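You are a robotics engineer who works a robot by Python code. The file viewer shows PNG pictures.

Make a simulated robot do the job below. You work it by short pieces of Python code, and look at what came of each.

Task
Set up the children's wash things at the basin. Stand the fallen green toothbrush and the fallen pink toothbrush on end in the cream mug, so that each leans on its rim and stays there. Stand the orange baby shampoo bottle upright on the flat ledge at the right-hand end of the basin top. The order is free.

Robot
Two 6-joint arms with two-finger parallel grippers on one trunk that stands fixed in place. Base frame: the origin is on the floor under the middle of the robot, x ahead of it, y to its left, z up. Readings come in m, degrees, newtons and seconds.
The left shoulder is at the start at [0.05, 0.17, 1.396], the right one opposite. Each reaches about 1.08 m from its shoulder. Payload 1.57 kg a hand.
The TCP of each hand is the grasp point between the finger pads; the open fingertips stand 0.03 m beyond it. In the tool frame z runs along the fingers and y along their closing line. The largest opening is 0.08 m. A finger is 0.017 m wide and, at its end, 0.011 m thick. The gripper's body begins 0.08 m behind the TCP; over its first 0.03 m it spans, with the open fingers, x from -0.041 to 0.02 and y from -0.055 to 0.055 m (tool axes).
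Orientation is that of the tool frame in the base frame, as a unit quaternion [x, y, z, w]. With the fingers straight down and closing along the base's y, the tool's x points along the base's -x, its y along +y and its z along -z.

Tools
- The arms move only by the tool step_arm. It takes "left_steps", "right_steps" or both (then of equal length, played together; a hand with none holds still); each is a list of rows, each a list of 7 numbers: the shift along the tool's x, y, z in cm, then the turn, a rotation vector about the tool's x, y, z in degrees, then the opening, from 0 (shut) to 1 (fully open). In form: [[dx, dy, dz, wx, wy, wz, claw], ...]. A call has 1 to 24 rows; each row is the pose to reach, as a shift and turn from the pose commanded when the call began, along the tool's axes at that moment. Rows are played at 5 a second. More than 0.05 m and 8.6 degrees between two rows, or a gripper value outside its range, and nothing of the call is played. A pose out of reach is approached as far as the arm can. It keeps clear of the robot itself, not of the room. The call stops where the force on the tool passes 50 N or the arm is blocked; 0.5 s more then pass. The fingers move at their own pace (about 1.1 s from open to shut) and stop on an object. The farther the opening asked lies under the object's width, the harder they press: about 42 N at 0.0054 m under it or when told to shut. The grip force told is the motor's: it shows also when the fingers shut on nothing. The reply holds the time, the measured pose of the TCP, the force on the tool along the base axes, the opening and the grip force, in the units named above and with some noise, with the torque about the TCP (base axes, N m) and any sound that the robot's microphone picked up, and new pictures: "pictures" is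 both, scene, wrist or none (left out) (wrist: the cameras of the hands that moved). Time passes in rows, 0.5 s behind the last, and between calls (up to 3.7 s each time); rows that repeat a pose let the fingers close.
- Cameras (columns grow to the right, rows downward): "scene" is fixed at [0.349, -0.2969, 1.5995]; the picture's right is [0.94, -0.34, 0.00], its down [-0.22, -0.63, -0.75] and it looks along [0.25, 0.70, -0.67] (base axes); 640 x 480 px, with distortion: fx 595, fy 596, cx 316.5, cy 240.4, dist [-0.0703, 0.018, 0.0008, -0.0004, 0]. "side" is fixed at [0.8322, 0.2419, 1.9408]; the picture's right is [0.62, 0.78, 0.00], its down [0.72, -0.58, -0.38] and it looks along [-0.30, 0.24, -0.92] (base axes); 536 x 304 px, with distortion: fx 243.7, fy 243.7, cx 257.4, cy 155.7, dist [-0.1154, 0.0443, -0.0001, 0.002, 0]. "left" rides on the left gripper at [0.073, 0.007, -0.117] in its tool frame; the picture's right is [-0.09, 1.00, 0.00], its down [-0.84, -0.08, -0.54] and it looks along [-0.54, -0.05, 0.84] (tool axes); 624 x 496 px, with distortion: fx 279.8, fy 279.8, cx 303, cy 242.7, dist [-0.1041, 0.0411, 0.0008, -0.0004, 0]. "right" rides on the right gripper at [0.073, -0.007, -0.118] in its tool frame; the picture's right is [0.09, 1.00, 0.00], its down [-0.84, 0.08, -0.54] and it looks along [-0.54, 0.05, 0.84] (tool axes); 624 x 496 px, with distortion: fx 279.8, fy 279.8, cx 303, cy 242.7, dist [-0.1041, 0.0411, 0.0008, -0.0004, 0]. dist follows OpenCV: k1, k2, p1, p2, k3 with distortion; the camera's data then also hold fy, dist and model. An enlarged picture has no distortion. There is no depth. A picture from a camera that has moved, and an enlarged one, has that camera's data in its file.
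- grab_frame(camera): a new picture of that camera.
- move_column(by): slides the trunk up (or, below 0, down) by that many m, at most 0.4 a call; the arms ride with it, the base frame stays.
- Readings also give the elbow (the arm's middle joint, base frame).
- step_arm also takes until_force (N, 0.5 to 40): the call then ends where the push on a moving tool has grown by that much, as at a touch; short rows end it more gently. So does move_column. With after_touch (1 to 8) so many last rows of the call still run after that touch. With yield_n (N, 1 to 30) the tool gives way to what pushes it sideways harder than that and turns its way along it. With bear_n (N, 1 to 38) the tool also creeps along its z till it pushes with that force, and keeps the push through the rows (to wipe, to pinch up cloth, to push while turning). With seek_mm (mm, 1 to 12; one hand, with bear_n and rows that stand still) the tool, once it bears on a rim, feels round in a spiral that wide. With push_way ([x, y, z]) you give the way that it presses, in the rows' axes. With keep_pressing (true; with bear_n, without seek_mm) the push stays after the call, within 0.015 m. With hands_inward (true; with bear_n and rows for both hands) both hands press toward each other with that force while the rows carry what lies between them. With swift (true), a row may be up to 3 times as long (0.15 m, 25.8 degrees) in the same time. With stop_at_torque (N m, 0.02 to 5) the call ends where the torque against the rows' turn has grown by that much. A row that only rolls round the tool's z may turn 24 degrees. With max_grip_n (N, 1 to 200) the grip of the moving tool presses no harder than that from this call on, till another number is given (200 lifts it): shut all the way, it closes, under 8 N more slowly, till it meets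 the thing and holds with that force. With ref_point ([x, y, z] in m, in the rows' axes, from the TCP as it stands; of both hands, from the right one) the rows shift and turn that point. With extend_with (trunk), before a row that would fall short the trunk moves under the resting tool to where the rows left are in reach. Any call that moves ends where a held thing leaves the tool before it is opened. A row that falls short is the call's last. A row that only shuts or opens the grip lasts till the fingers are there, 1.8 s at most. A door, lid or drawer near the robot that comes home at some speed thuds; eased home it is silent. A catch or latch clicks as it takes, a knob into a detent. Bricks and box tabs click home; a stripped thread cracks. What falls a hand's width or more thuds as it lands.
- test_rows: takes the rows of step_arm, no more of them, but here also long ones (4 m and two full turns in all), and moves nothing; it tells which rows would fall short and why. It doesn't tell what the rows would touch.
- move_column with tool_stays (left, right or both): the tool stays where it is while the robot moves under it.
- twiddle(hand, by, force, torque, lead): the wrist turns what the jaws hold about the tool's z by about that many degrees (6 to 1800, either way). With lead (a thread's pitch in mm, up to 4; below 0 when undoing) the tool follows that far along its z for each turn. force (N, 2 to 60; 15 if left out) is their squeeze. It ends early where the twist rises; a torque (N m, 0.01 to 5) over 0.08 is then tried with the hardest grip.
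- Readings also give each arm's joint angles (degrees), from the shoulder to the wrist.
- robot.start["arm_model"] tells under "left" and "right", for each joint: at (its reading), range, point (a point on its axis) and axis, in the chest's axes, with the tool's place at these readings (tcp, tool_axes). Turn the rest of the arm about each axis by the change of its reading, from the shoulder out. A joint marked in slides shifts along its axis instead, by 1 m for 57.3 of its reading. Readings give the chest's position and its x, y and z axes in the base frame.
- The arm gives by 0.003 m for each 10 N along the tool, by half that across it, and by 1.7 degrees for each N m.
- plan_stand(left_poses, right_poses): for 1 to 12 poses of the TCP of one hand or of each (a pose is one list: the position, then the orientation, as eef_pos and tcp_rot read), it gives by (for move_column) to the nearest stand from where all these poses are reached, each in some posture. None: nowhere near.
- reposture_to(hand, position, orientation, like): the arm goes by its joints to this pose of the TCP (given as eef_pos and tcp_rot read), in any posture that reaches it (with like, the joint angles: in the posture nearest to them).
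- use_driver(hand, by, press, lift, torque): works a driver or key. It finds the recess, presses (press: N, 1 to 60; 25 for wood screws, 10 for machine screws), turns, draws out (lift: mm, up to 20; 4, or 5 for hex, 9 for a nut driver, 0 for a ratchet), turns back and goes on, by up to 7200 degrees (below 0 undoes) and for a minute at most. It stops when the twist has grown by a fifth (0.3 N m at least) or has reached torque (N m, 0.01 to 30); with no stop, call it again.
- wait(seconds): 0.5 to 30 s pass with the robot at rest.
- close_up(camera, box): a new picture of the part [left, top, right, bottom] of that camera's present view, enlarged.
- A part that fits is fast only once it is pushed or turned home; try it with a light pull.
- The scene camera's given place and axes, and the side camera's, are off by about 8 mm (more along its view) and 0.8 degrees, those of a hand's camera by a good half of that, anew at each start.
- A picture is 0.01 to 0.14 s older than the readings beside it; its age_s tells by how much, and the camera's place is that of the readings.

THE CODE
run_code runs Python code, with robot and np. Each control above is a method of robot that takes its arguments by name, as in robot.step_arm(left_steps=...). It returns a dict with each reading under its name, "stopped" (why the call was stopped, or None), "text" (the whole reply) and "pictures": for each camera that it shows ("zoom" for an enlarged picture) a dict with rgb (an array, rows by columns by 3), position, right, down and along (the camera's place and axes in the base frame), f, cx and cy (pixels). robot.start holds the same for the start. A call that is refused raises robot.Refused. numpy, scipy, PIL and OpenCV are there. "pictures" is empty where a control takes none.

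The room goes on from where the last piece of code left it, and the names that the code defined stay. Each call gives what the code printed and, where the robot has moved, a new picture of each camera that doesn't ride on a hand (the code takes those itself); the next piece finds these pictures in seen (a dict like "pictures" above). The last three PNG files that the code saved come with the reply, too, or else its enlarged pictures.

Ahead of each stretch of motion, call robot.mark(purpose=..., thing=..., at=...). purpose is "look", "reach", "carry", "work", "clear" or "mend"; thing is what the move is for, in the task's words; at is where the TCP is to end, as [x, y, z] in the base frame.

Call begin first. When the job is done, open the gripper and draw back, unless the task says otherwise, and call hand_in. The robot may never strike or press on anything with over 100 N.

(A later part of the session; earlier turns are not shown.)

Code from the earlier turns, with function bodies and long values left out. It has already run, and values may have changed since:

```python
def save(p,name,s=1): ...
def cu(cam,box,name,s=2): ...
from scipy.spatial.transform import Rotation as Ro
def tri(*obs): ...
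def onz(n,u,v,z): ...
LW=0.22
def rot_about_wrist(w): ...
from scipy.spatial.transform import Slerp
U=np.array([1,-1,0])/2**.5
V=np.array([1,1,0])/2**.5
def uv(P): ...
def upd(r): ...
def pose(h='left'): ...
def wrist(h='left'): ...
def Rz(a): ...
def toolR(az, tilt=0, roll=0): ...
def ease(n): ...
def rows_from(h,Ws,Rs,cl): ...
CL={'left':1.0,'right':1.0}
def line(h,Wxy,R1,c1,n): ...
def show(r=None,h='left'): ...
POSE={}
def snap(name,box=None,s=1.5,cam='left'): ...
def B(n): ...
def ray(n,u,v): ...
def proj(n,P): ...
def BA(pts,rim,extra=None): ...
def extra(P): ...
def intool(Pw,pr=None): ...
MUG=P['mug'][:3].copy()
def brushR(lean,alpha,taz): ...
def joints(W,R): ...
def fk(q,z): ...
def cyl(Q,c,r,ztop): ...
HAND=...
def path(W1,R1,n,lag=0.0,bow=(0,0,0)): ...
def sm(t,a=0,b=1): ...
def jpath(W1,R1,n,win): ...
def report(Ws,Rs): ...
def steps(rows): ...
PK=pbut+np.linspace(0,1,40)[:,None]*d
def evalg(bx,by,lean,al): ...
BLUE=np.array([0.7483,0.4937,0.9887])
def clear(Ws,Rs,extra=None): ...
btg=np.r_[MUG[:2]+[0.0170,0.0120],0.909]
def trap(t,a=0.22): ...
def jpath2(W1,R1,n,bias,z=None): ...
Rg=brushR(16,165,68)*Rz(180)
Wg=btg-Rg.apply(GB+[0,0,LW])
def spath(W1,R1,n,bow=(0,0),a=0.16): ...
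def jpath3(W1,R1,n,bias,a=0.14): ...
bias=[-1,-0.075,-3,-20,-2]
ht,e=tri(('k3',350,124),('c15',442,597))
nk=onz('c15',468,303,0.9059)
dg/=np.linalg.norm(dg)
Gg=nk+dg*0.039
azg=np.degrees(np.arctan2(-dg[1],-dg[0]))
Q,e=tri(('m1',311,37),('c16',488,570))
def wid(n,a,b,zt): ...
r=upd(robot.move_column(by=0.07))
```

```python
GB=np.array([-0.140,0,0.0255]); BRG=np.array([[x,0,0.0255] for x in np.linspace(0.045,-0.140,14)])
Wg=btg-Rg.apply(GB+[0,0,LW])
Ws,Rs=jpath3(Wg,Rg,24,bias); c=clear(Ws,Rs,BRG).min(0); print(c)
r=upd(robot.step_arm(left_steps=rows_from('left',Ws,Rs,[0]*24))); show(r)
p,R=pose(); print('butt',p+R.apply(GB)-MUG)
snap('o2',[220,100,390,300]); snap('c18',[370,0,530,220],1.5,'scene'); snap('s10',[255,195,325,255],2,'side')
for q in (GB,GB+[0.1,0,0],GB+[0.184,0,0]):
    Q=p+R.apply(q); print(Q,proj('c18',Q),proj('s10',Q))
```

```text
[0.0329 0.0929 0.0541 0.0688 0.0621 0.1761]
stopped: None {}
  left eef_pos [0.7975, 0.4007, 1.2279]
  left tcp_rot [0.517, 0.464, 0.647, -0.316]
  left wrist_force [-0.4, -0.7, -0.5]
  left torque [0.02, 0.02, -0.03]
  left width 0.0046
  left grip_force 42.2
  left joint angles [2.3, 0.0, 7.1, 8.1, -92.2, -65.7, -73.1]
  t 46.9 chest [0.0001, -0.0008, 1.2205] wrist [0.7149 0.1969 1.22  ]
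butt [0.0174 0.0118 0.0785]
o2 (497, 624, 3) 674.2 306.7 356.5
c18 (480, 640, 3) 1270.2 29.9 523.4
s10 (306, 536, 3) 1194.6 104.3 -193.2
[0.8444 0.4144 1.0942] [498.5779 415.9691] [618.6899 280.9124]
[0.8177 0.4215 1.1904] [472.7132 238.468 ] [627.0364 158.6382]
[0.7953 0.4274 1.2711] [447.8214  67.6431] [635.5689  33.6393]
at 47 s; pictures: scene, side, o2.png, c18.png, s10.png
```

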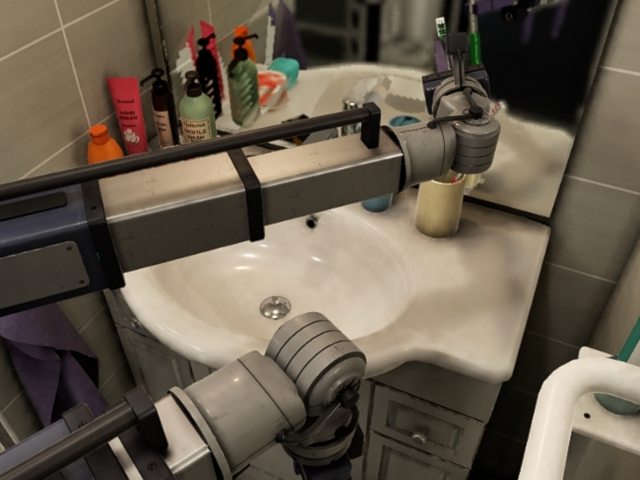

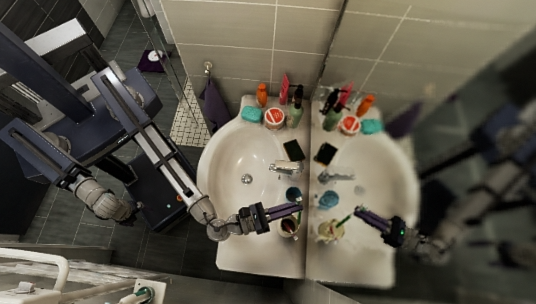

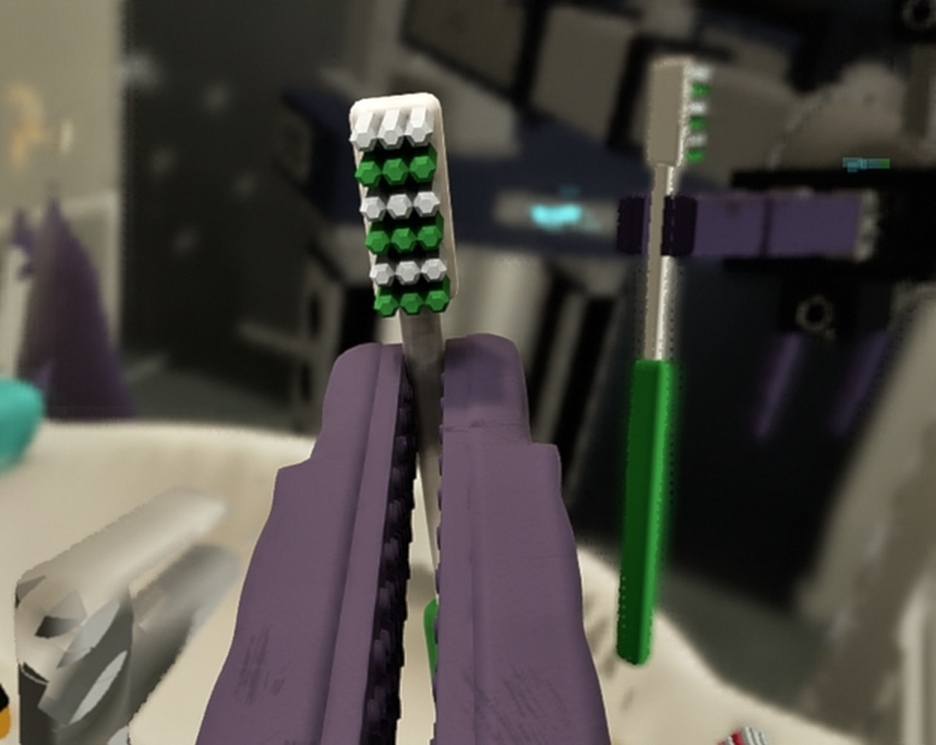

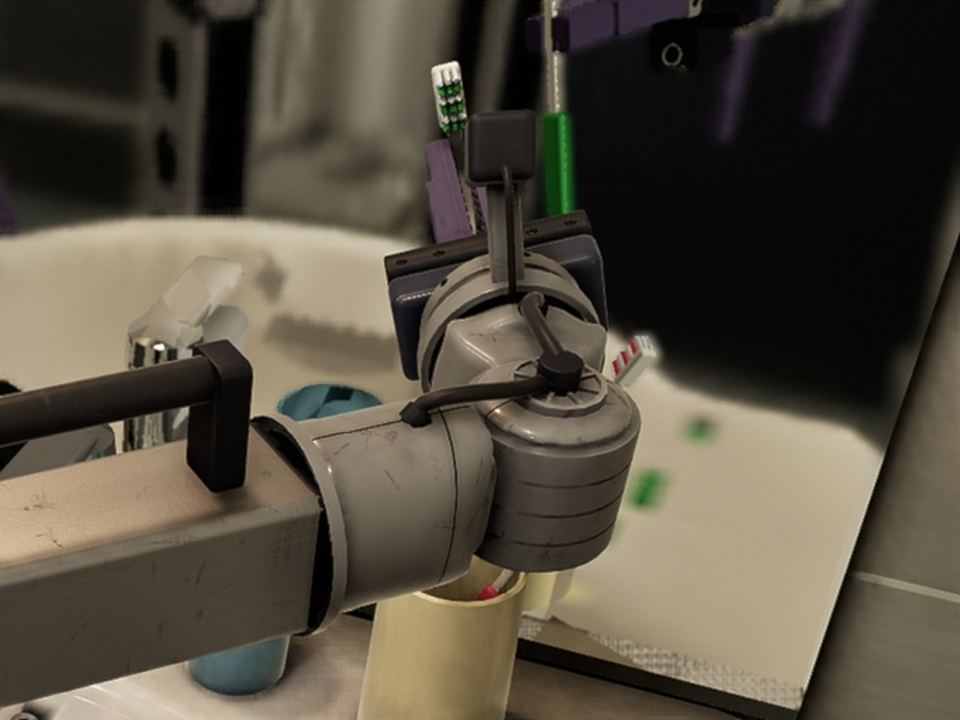

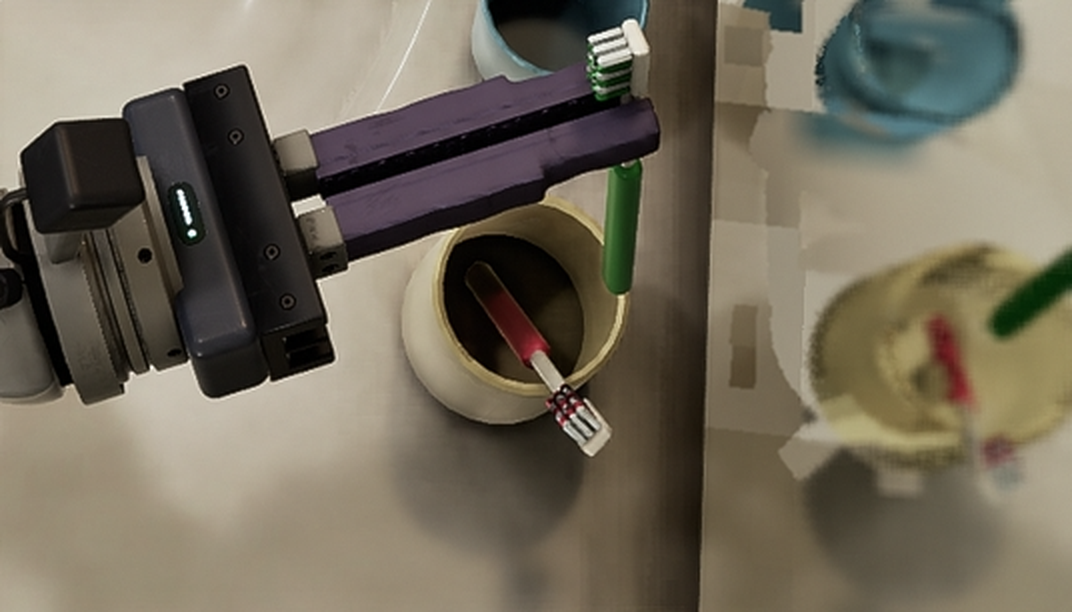

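```python
r=upd(robot.move_column(by=-0.174)); show(r)
p,R=pose(); zb=(p+R.apply(GB))[2]; print(zb)
if r['stopped'] is None:
    r=upd(robot.move_column(by=float(0.9085-zb),until_force=2.5)); show(r)
p,R=pose(); print(p+R.apply(GB))
snap('p0'); snap('c19',[390,100,510,240],1.5,'scene'); snap('s11',[265,205,315,250],2,'side')
```

```text
stopped: None {}
  left eef_pos [0.7963, 0.4019, 1.0539]
  left tcp_rot [0.516, 0.463, 0.647, -0.316]
  left wrist_force [0.7, -0.2, -1.1]
  left torque [0.02, 0.01, -0.01]
  left width 0.0046
  left grip_force 42.3
  left joint angles [2.4, 0.0, 7.1, 8.1, -92.3, -65.7, -73.1]
  t 49.2 chest [0.001, 0.0006, 1.0467] wrist [0.7137 0.1982 1.0456]
0.9202985426738333
stopped: the force on the tool changed by as much as was asked; the commanded pose is now the measured one {}
  left eef_pos [0.7977, 0.4024, 1.0434]
  left tcp_rot [0.516, 0.465, 0.646, -0.317]
  left wrist_force [-1.1, -0.6, 1.0]
  left torque [-0.03, -0.04, -0.02]
  left width 0.0046
  left grip_force 41.9
  left joint angles [2.4, 0.0, 7.1, 8.1, -92.3, -65.7, -73.1]
  t 50.7 chest [-0.0004, -0.0005, 1.0347] wrist [0.7159 0.1983 1.0356]
[0.8445 0.4162 0.9097]
c19 (480, 640, 3) 2018.7 -137.2 481.3
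s11 (306, 536, 3) 1592.0 51.3 -323.9
at 51 s; pictures: scene, side, p0.png, c19.png, s11.png
```

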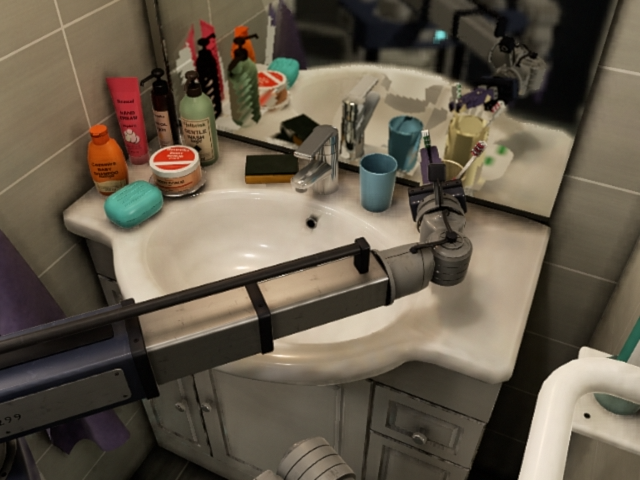

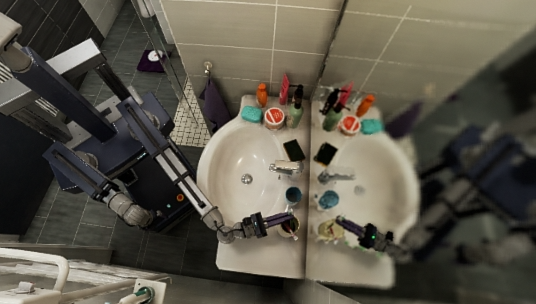

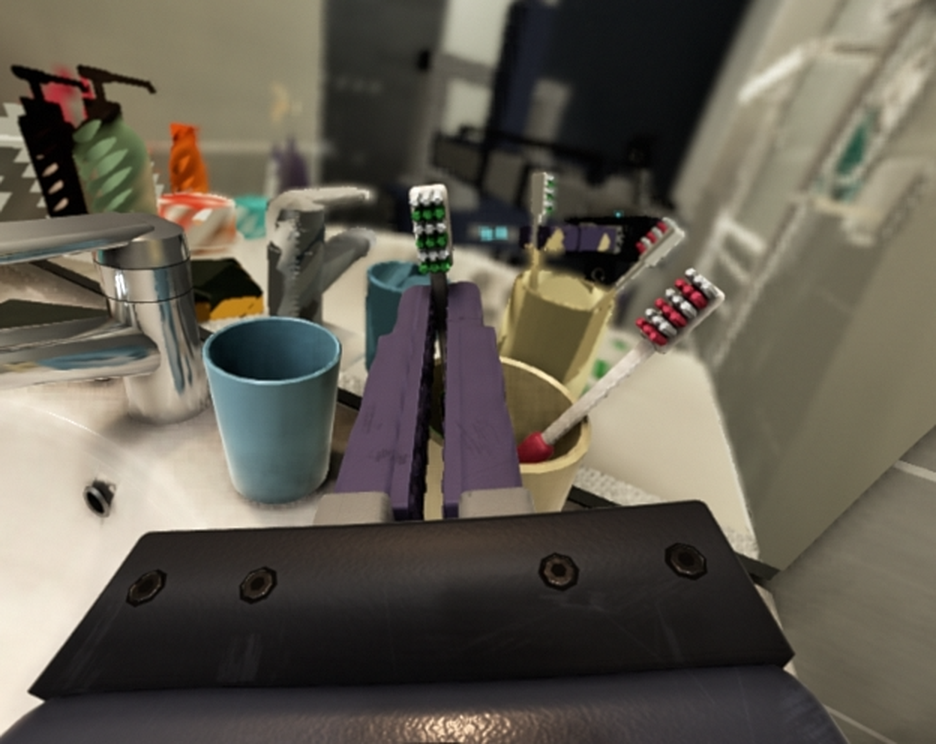

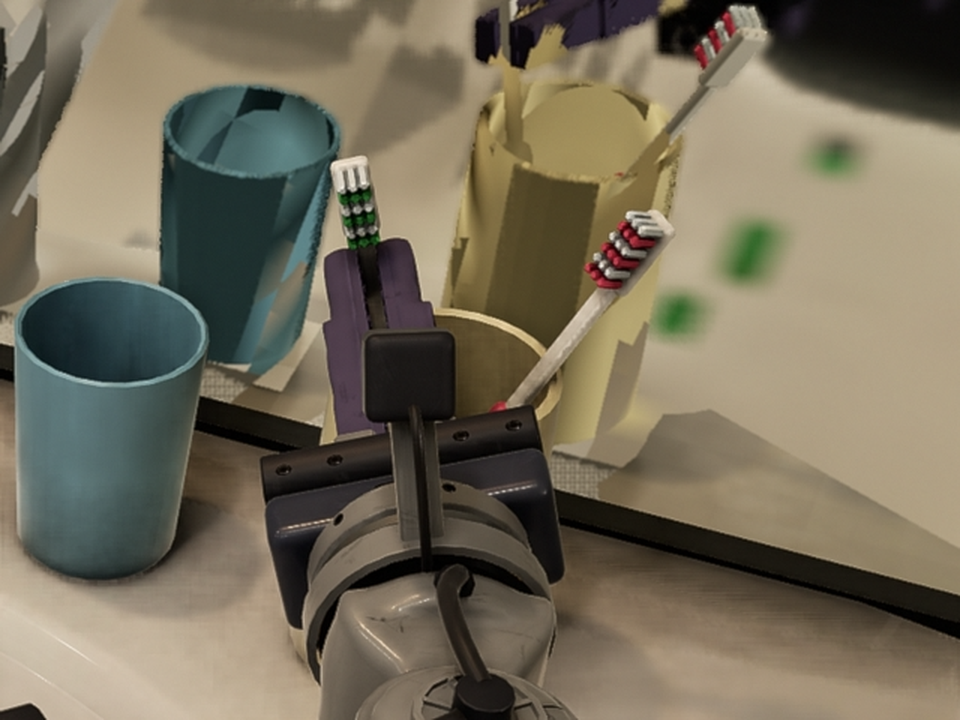

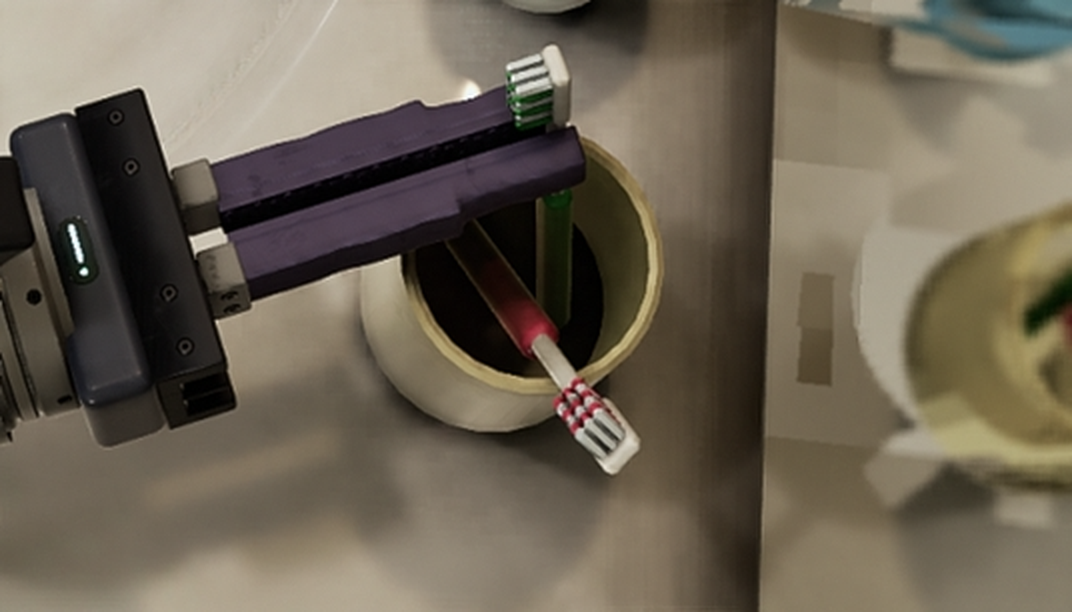

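```python
W0=wrist(); R=pose()[1]; back=-Rz(68).apply([1,0,0])
robot.mark(purpose='clear',thing='green toothbrush',at=[float(x) for x in pose()[0]+back*0.055])
ds=[0,0,0,0,0,0.004,0.016,0.033,0.048,0.055]; cl=[0.12,0.2,0.28,0.36,0.44,0.5,0.5,0.5,0.5,0.5]
r=upd(robot.step_arm(left_steps=rows_from('left',[W0+back*d for d in ds],[R]*len(ds),cl))); CL['left']=0.5; show(r)
snap('c21',[50,70,230,240],1.5,'scene')
snap('q0'); snap('s12',[265,205,315,250],2,'side')
```

```text
stopped: None {}
  left eef_pos [0.7751, 0.351, 1.0437]
  left tcp_rot [0.515, 0.463, 0.648, -0.317]
  left wrist_force [0.1, 0.0, 0.7]
  left torque [0.0, 0.0, -0.03]
  left width 0.0406
  left grip_force 0.1
  left joint angles [-2.0, 0.0, 6.5, 7.4, -92.4, -70.1, -73.2]
  t 55.5 chest [-0.0002, -0.0005, 1.0347] wrist [0.6928 0.1472 1.0347]
c21 (480, 640, 3) 1649.5 816.6 481.1
s12 (306, 536, 3) 1592.0 51.3 -323.9
at 55 s; pictures: scene, side, c21.png, q0.png, s12.png
```

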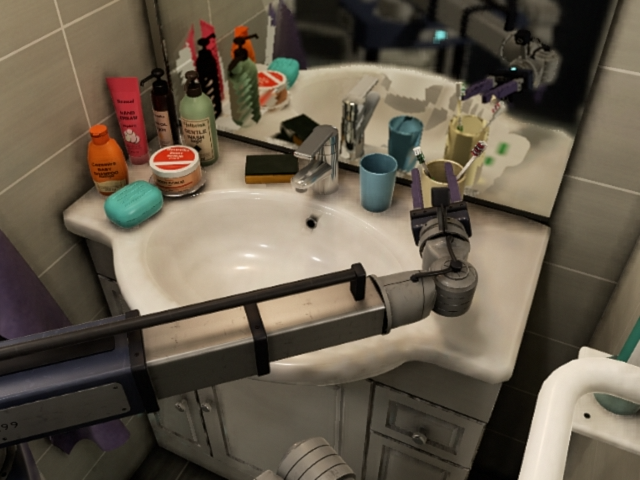

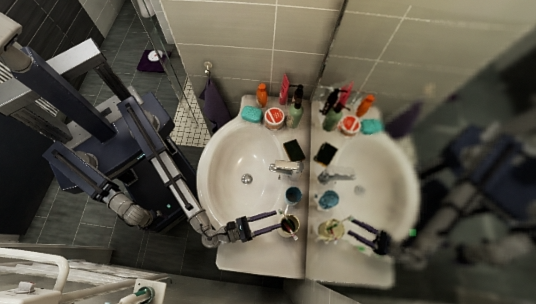

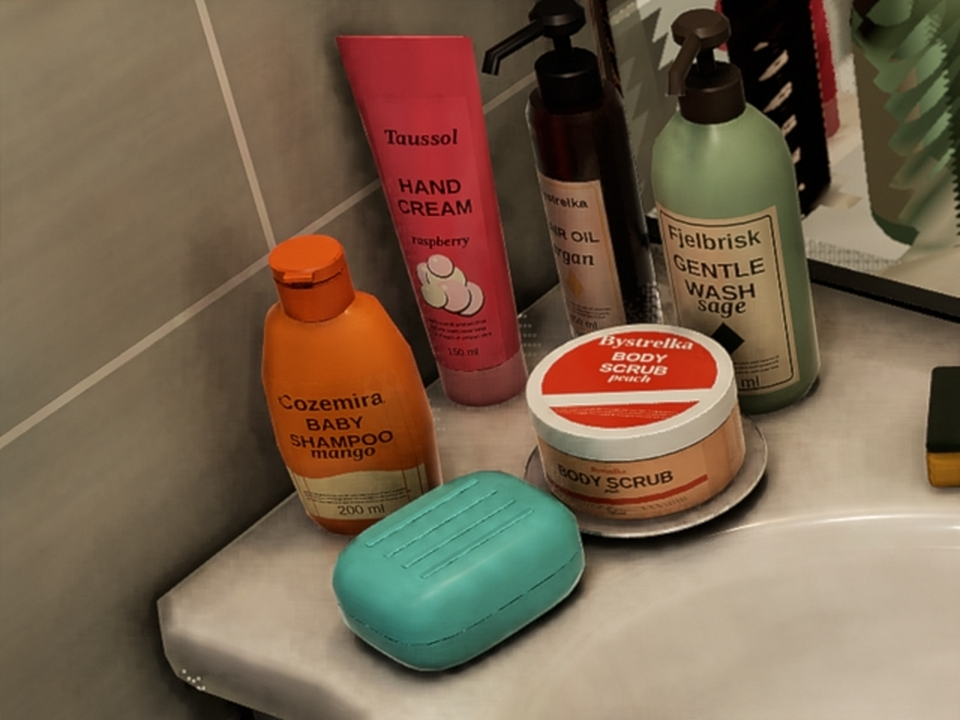

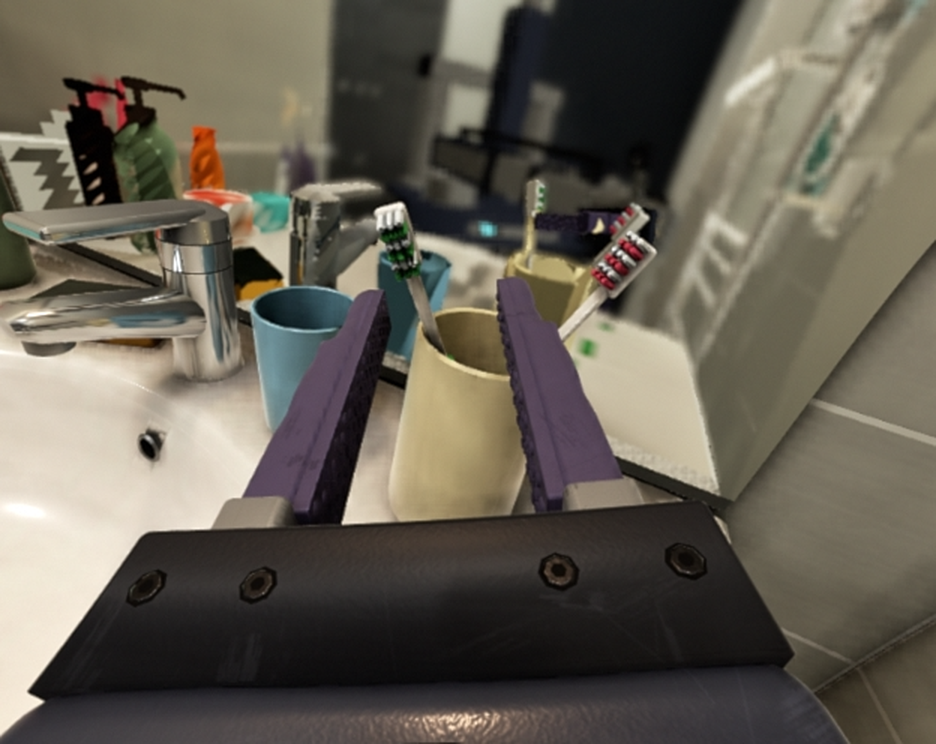

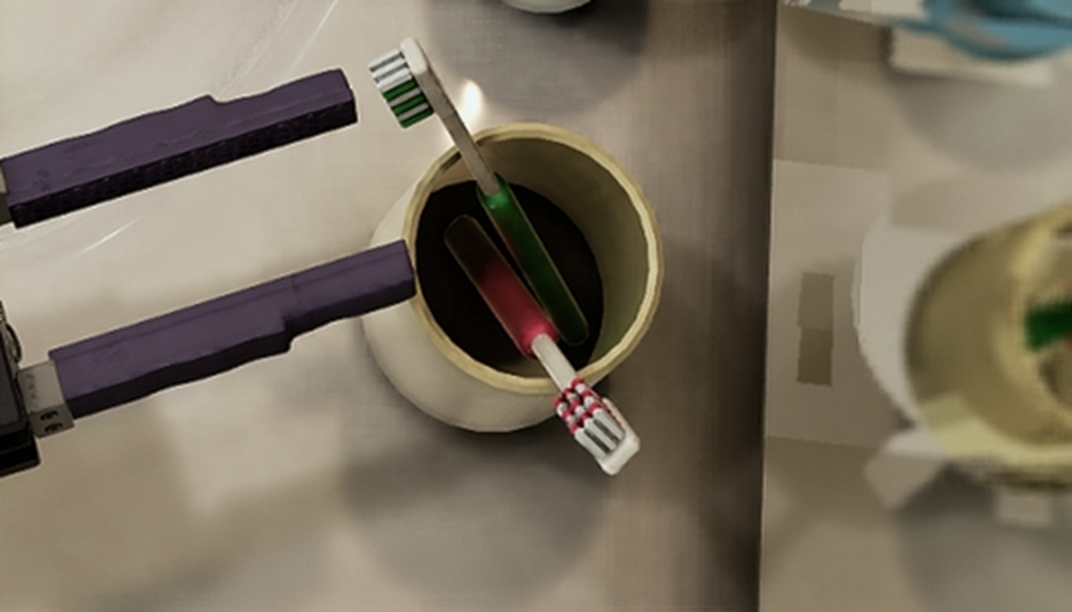

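```python
gt,e=tri(('q0',392,205),('s12',410,45)); gb=onz('s12',577,335,0.911); print(gt,e,gb,np.linalg.norm(gt-gb)); d=gt-gb
grim=gb+d*(MUG[2]-gb[2])/d[2]; print('rim dist',np.linalg.norm(grim-MUG),'butt r',np.linalg.norm((gb-MUG)[:2]),'lean',np.degrees(np.arccos(d[2]/np.linalg.norm(d))))
GK=gb+np.linspace(0,1,40)[:,None]*d
p,R=pose(); print('finger',p+R.apply([0,-0.02,0.03]),p+R.apply([0,0.02,0.03]),'bristle',onz('s12',372,70,1.075))
print('cap',*tri(('s1',437,168),('c21',306,254)))
print('tab',*tri(('s1',411,178),('c21',299,280)))
for nm,o in dict(tubeL=[('s1',604,67),('c21',337,36)],tubeR=[('s1',640,143),('c21',471,37)],jar=[('s1',530,394),('c21',632,377)],soap=[('s1',358,370),('c21',448,528)],noz=[('s1',628,304),('c21',676,92)],pump=[('s1',712,279),('c21',702,22)],corner=[('s1',312,232),('c21',157,601)]).items():
    Q,e=tri(*o); print(nm,Q,uv(Q),e)
for o in [('c21',300,487),('c21',560,283),('s1',520,252),('s1',780,273)]: print('wall line',uv(onz(*o,0.9)))
print('tile cross',uv(tri(('s1',502,135),('c21',279,257))[0]))
snap('s13',[248,78,278,112],2,'side'); snap('c22',[75,115,145,205],1.5,'scene')
```

```text
[0.7669 0.403  1.0743] [0.0006 0.0006] [0.8533 0.4158 0.911 ] 0.18514129666897347
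rim dist 0.02958746329777451 butt r 0.029422904830109828 lean 28.135807054383772
finger [0.7686 0.3862 1.0395] [0.8041 0.3714 1.0504] bristle [0.765  0.3908 1.075 ]
cap [0.2901 0.7076 1.0369] [0.0001 0.0001]
tab [0.2852 0.6914 1.0347] [0.0005 0.0005]
tubeL [0.3233 0.8065 1.085 ] [-0.3417  0.7989  1.085 ] [0.0007 0.0007]
tubeR [0.379  0.7856 1.0852] [-0.2875  0.8235  1.0852] [0. 0.]
jar [0.4136 0.6834 0.9605] [-0.1908  0.7757  0.9605] [0.0005 0.0005]
soap [0.3225 0.6178 0.9443] [-0.2088  0.6649  0.9443] [0.0024 0.0024]
noz [0.4563 0.7083 1.0825] [-0.1782  0.8235  1.0825] [0.0001 0.0001]
pump [0.4771 0.7506 1.0919] [-0.1933  0.8681  1.0919] [0.0002 0.0002]
corner [0.1898 0.6808 0.8931] [-0.3472  0.6156  0.8931] [0.0012 0.0012]
wall line [-0.3409  0.7039  0.9   ]
wall line [-0.3389  0.9024  0.9   ]
wall line [-0.3399  0.7608  0.9   ]
wall line [-0.342   0.9386  0.9   ]
tile cross [-0.3542  0.742   1.0003]
s13 (306, 536, 3) 2147.2 218.4 692.6
c22 (480, 640, 3) 3120.0 1414.4 666.7
at 55 s; pictures: s13.png, c22.png
```

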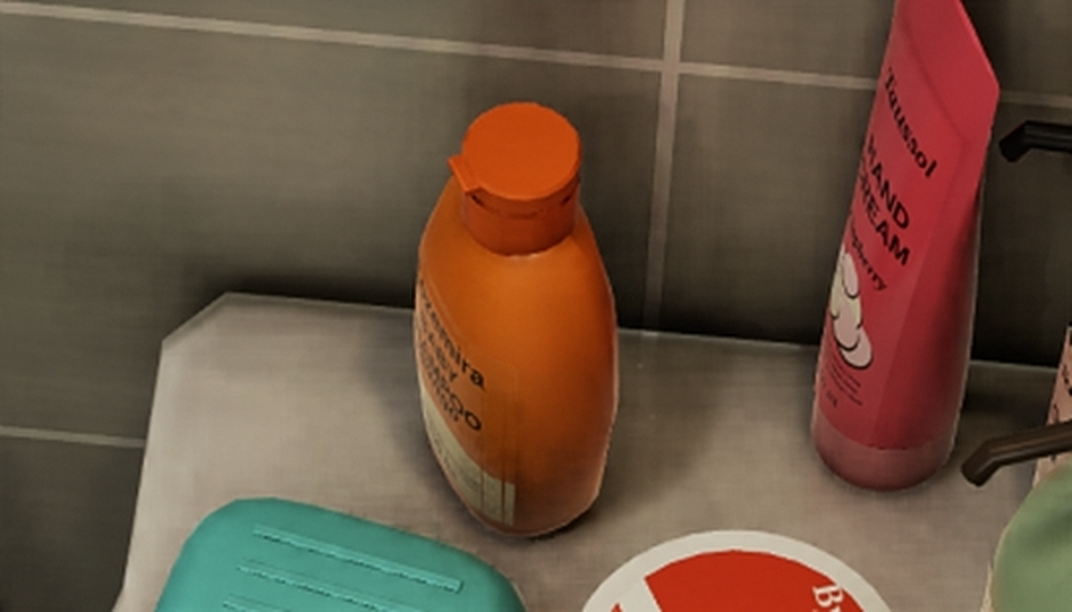

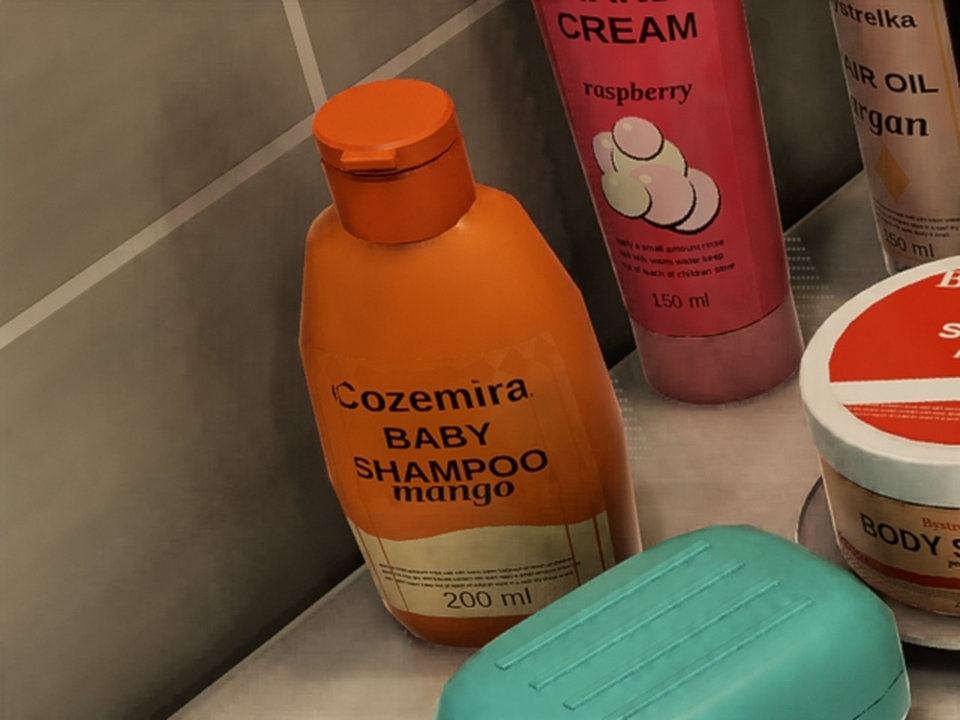

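```python
CAP=np.array([0.2901,0.7076,1.0369])
print('cap dia',np.linalg.norm(onz('c22',313,125,CAP[2])-onz('c22',456,105,CAP[2])))
o,d=ray('c22',402,243); t=np.linspace(0.9,1.3,4001); Q=o+t[:,None]*d; i=np.argmax(np.linalg.norm(Q[:,:2]-CAP[:2],axis=1)<0.015); print('cap bottom',Q[i])
snap('s14',[255,145,315,185],2,'side'); snap('c23',[270,110,360,205],1.5,'scene')
```

```text
cap dia 0.0312112978807105
cap bottom [0.2873 0.6929 1.0124]
s14 (306, 536, 3) 1852.7 56.8 81.9
c23 (480, 640, 3) 2993.4 327.3 657.8
at 55 s; pictures: s14.png, c23.png
```

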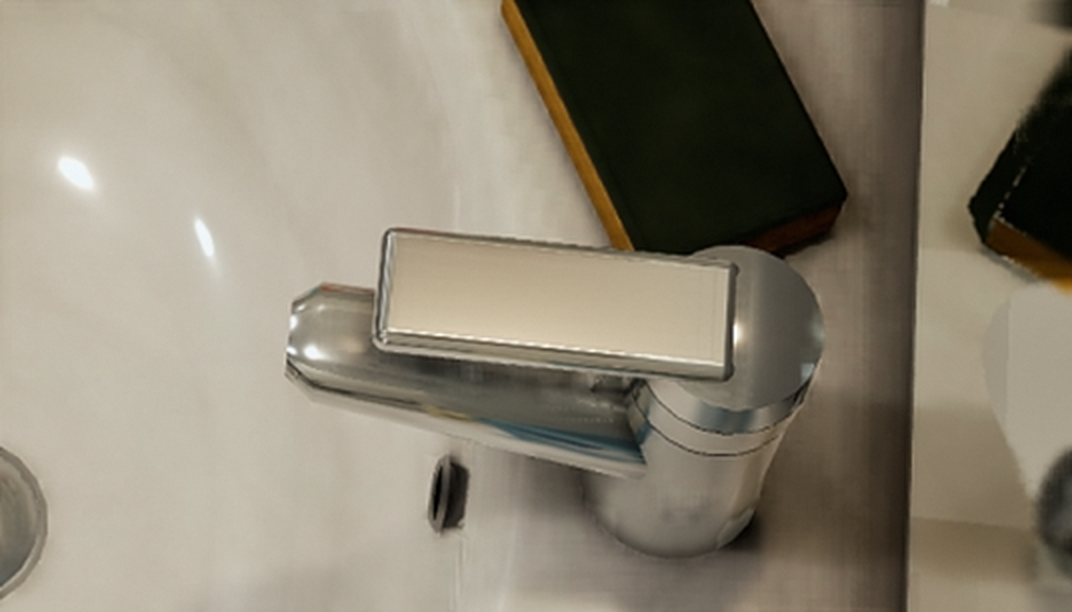

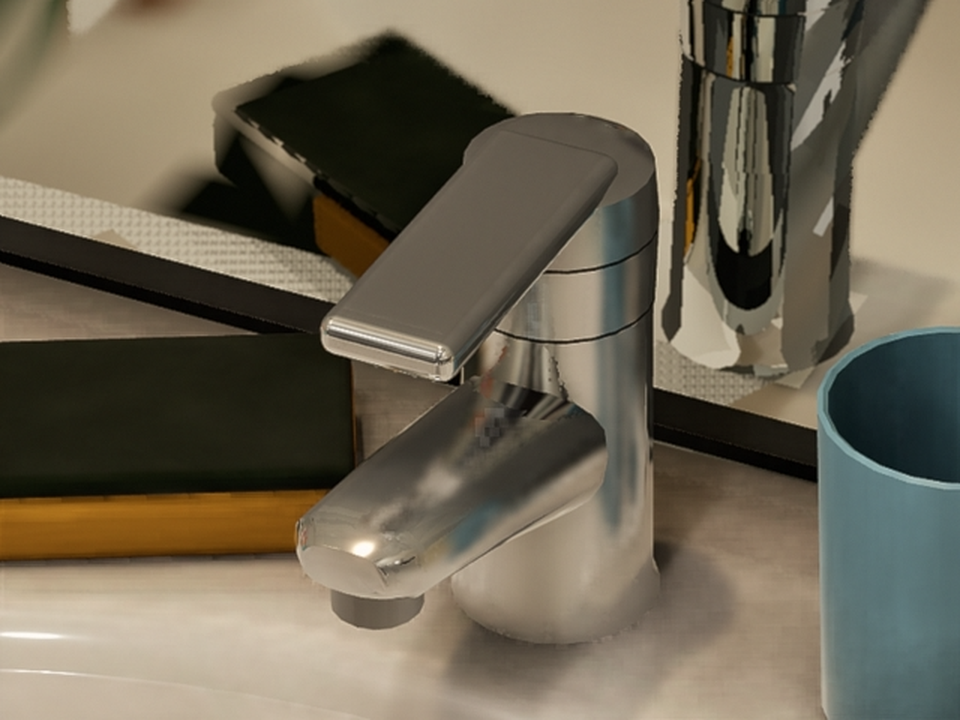

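```python
LEV=tri(('s14',382,340),('c23',443,352))[0]; SP=tri(('s14',287,335),('c23',340,568))[0]; print(uv(LEV),uv(SP))
TAP=np.array([q+V*s+U*w for q in (LEV-U*0.012,SP) for s in np.linspace(0,0.14,15) for w in (-0.016,0,0.016)])
def bez(Pc,s):
    from math import comb
    n=len(Pc)-1; return sum(comb(n,i)*(1-s)**(n-i)*s**i*np.array(Pc[i],float) for i in range(n+1))
def tippath(ctrl,R1,n,rw=(0,1),a=0.22,z=None):
    # the TCP follows a curve in plan; the wrist keeps its height
    p0,R0_=pose(); z=wrist()[2] if z is None else z; Pc=[p0[:2]]+[np.array(c)[:2] for c in ctrl]
    xs=np.linspace(0,1,201); C=np.array([bez(Pc,x) for x in xs]); L=np.r_[0,np.cumsum(np.linalg.norm(np.diff(C,axis=0),axis=1))]
    t=np.arange(1,n+1)/n; s=0.06*t+0.94*trap(t,a); sl=Slerp([0,1],Ro.concatenate([R0_,R1])); Ws=[];Rs=[]
    for x in s:
        R=sl(float(np.clip(sm(x,*rw),0,1))); c=bez(Pc,np.interp(x,L/L[-1],xs)); Ws.append(np.r_[c-R.apply([0,0,LW])[:2],z]); Rs.append(R)
    return Ws,Rs
FING=np.array([[x,y,z] for x in(-.01,.01) for y in(-.048,-.03,-.02,.02,.03,.048) for z in(0.03,0.015,0,-.02,-.04,-.06)])
OBS=dict(jar=([0.4136,0.6834],0.048,0.962),soap=([0.3225,0.6178],0.06,0.947),tube=([0.351,0.796],0.03,1.087),pump=([0.477,0.7506],0.05,1.095),blue=(BLUE,0.035,0.99),mug=(MUG,0.04,1.016))
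def clear2(Ws,Rs,E):
    out={}
    for W,R in zip(Ws,Rs):
        Q=W+R.apply(np.r_[HAND,E]+[0,0,LW]); d={k:cyl(Q,np.array(c),r,z) for k,(c,r,z) in OBS.items()}
        for k,A in(('tap',TAP),('green',GK),('pink',PK)): d[k]=np.linalg.norm(Q[:,None]-A[None],axis=2).min()
        d['wall']=(Q@U).min()+0.35; d['ext']=joints(W,R)[1]; d['pitch']=joints(W,R)[3]
        for k in d: out.setdefault(k,[]).append(d[k])
    return {k:(round(float(min(v)),3),int(np.argmin(v))) for k,v in out.items()}
AZB=112; ZG=1.0255; GT=0.014
tilt=90-np.degrees(np.arcsin((wrist()[2]-ZG)/(LW+GT))); Rb=toolR(AZB,tilt,180); eb=Rz(AZB).apply([1,0,0])
Tb=np.r_[CAP[:2],ZG]-Rb.apply([0,0,GT]); pre=Tb-0.06*eb; p0=pose()[0]; print(tilt,Tb,pre)
ctrl=[p0+Rz(235).apply([0.10,0,0]),[0.52,0.40],pre-0.12*Rz(12).apply(eb),pre]
Ws,Rs=tippath(ctrl,Rb,22,(0.05,0.85)); print(clear2(Ws,Rs,FING))
cl=[0.5+0.3*sm(t,0.3,0.8) for t in np.arange(1,23)/22]
rows=rows_from('left',Ws,Rs,cl); print(steps(rows),robot.test_rows(left_steps=rows)['text'])
for W,R in zip(Ws,Rs): print(W[:2],uv(W+R.apply([0,0,0.25])),joints(W,R))
print(clear2([Tb-Rb.apply([0,0,LW])],[Rb],FING))
```

```text
[0.0872 0.7955 1.0298] [0.0715 0.7715 0.9815]
87.74085830485592 [0.2953 0.6946 1.0261] [0.3178 0.639  1.0261]
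{'jar': (0.053, 18), 'soap': (0.041, 21), 'tube': (0.081, 21), 'pump': (0.091, 19), 'blue': (0.074, 0), 'mug': (0.025, 0), 'tap': (0.06, 10), 'green': (0.026, 0), 'pink': (0.045, 0), 'wall': (0.076, 21), 'ext': (0.438, 19), 'pitch': (-91.987, 13)}
(np.float64(3.358579574890423), np.float64(4.976208677523315)) every row is in reach
[0.6899 0.1433] [0.2888 0.819  1.0449] [ -2.3932   0.6398 -92.4817 -70.4344 -73.2798]
[0.6816 0.1354] [0.2885 0.8076 1.0449] [ -3.1375   0.6319 -92.4705 -71.178  -73.3138]
[0.6658 0.1272] [0.2829 0.7905 1.0448] [ -3.983    0.6167 -92.4355 -72.1079 -73.3891]
[0.644  0.1229] [0.2676 0.7709 1.0441] [ -4.5355   0.5953 -92.243  -73.3611 -73.7145]
[0.6189 0.1251] [0.242  0.7518 1.0425] [ -4.5206   0.5701 -91.84   -74.9396 -74.3833]
[0.5964 0.1323] [0.211  0.7361 1.04  ] [ -3.9484   0.5471 -91.2468 -76.9094 -75.4018]
[0.5782 0.1428] [0.1781 0.7235 1.0371] [ -2.9543   0.5283 -90.5513 -79.2211 -76.6819]
[0.5636 0.1558] [0.1443 0.713  1.034 ] [ -1.5837   0.5132 -89.8271 -81.783  -78.1607]
[0.552  0.1714] [0.1098 0.7041 1.031 ] [  0.1593   0.5014 -89.144  -84.4281 -79.7732]
[0.5423 0.1896] [0.0751 0.6965 1.0284] [  2.2776   0.492  -88.5595 -86.9557 -81.457 ]
[0.5335 0.2102] [0.0402 0.6901 1.0265] [  4.764    0.4846 -88.1116 -89.159  -83.1515]
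[0.5247 0.2332] [0.0055 0.6848 1.0252] [  7.5953   0.4783 -87.8154 -90.8429 -84.7954]
[0.515 0.258] [-0.0291  0.6806  1.0245] [ 10.7344   0.4726 -87.6619 -91.8342 -86.3252]
[0.5036 0.2841] [-0.0635  0.6776  1.0244] [ 14.1377   0.4671 -87.6214 -91.987  -87.676 ]
[0.49   0.3108] [-0.0977  0.6759  1.0245] [ 17.7648   0.4614 -87.6504 -91.1825 -88.7882]
[0.4739 0.3375] [-0.1316  0.6757  1.0247] [ 21.5877   0.4552 -87.7017 -89.3291 -89.6143]
[0.4552 0.3638] [-0.1653  0.6769  1.0249] [ 25.597    0.4486 -87.7345 -86.361  -90.1268]
[0.4354 0.3878] [-0.1963  0.6797  1.0249] [ 29.5098   0.4421 -87.7213 -82.4961 -90.2977]
[0.4202 0.4072] [-0.2208  0.6827  1.0249] [ 32.6918   0.4392 -87.701  -79.3166 -90.4264]
[0.4095 0.4217] [-0.2386  0.6854  1.0249] [ 35.048    0.4384 -87.681  -76.9624 -90.5234]
[0.4029 0.4311] [-0.2499  0.6874  1.0249] [ 36.5465   0.4385 -87.6661 -75.4651 -90.586 ]
[0.4002 0.4352] [-0.2547  0.6883  1.0249] [ 37.1835   0.4388 -87.6592 -74.8286 -90.6129]
{'jar': (0.028, 0), 'soap': (0.041, 0), 'tube': (0.03, 0), 'pump': (0.091, 0), 'blue': (0.338, 0), 'mug': (0.439, 0), 'tap': (0.216, 0), 'green': (0.426, 0), 'pink': (0.465, 0), 'wall': (0.021, 0), 'ext': (0.458, 0), 'pitch': (-67.574, 0)}
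at 55 s; pictures: scene, side
```

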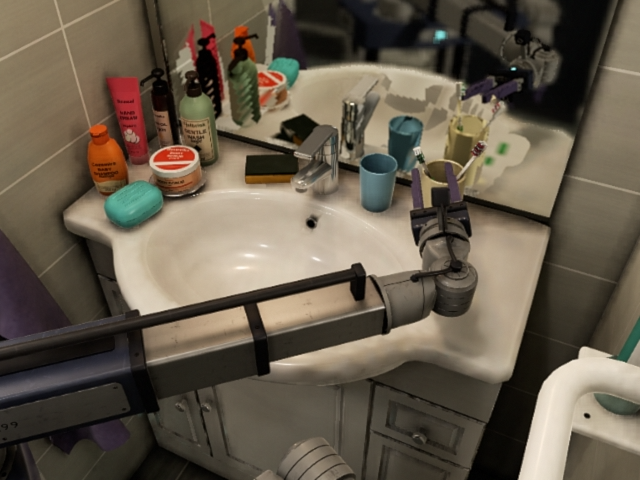

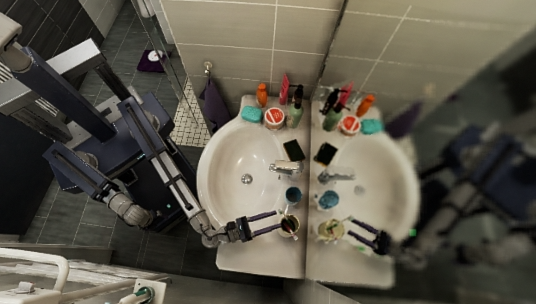

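```python
robot.mark(purpose='reach',thing='orange baby shampoo bottle',at=[float(x) for x in Tb])
r=upd(robot.step_arm(left_steps=rows)); CL['left']=0.8; show(r)
snap('t0'); snap('t1',[200,110,400,290]); snap('c24',[50,90,200,240],1.5,'scene')
print(proj('t1',CAP))
```

```text
stopped: None {}
  left eef_pos [0.3192, 0.6396, 1.0268]
  left tcp_rot [0.406, 0.598, 0.385, -0.574]
  left wrist_force [0.3, 0.5, 0.1]
  left torque [-0.01, -0.02, -0.02]
  left width 0.0621
  left grip_force 0.0
  left joint angles [37.0, 0.0, 0.8, 1.6, -87.4, -75.0, -91.0]
  t 60.6 chest [-0.0007, -0.0001, 1.0347] wrist [0.4014 0.4358 1.0366]
t1 (497, 624, 3) 749.1 320.2 368.1
c24 (480, 640, 3) 1871.7 930.4 481.3
[441.6026 192.8295]
at 61 s; pictures: scene, side, t0.png, t1.png, c24.png
```

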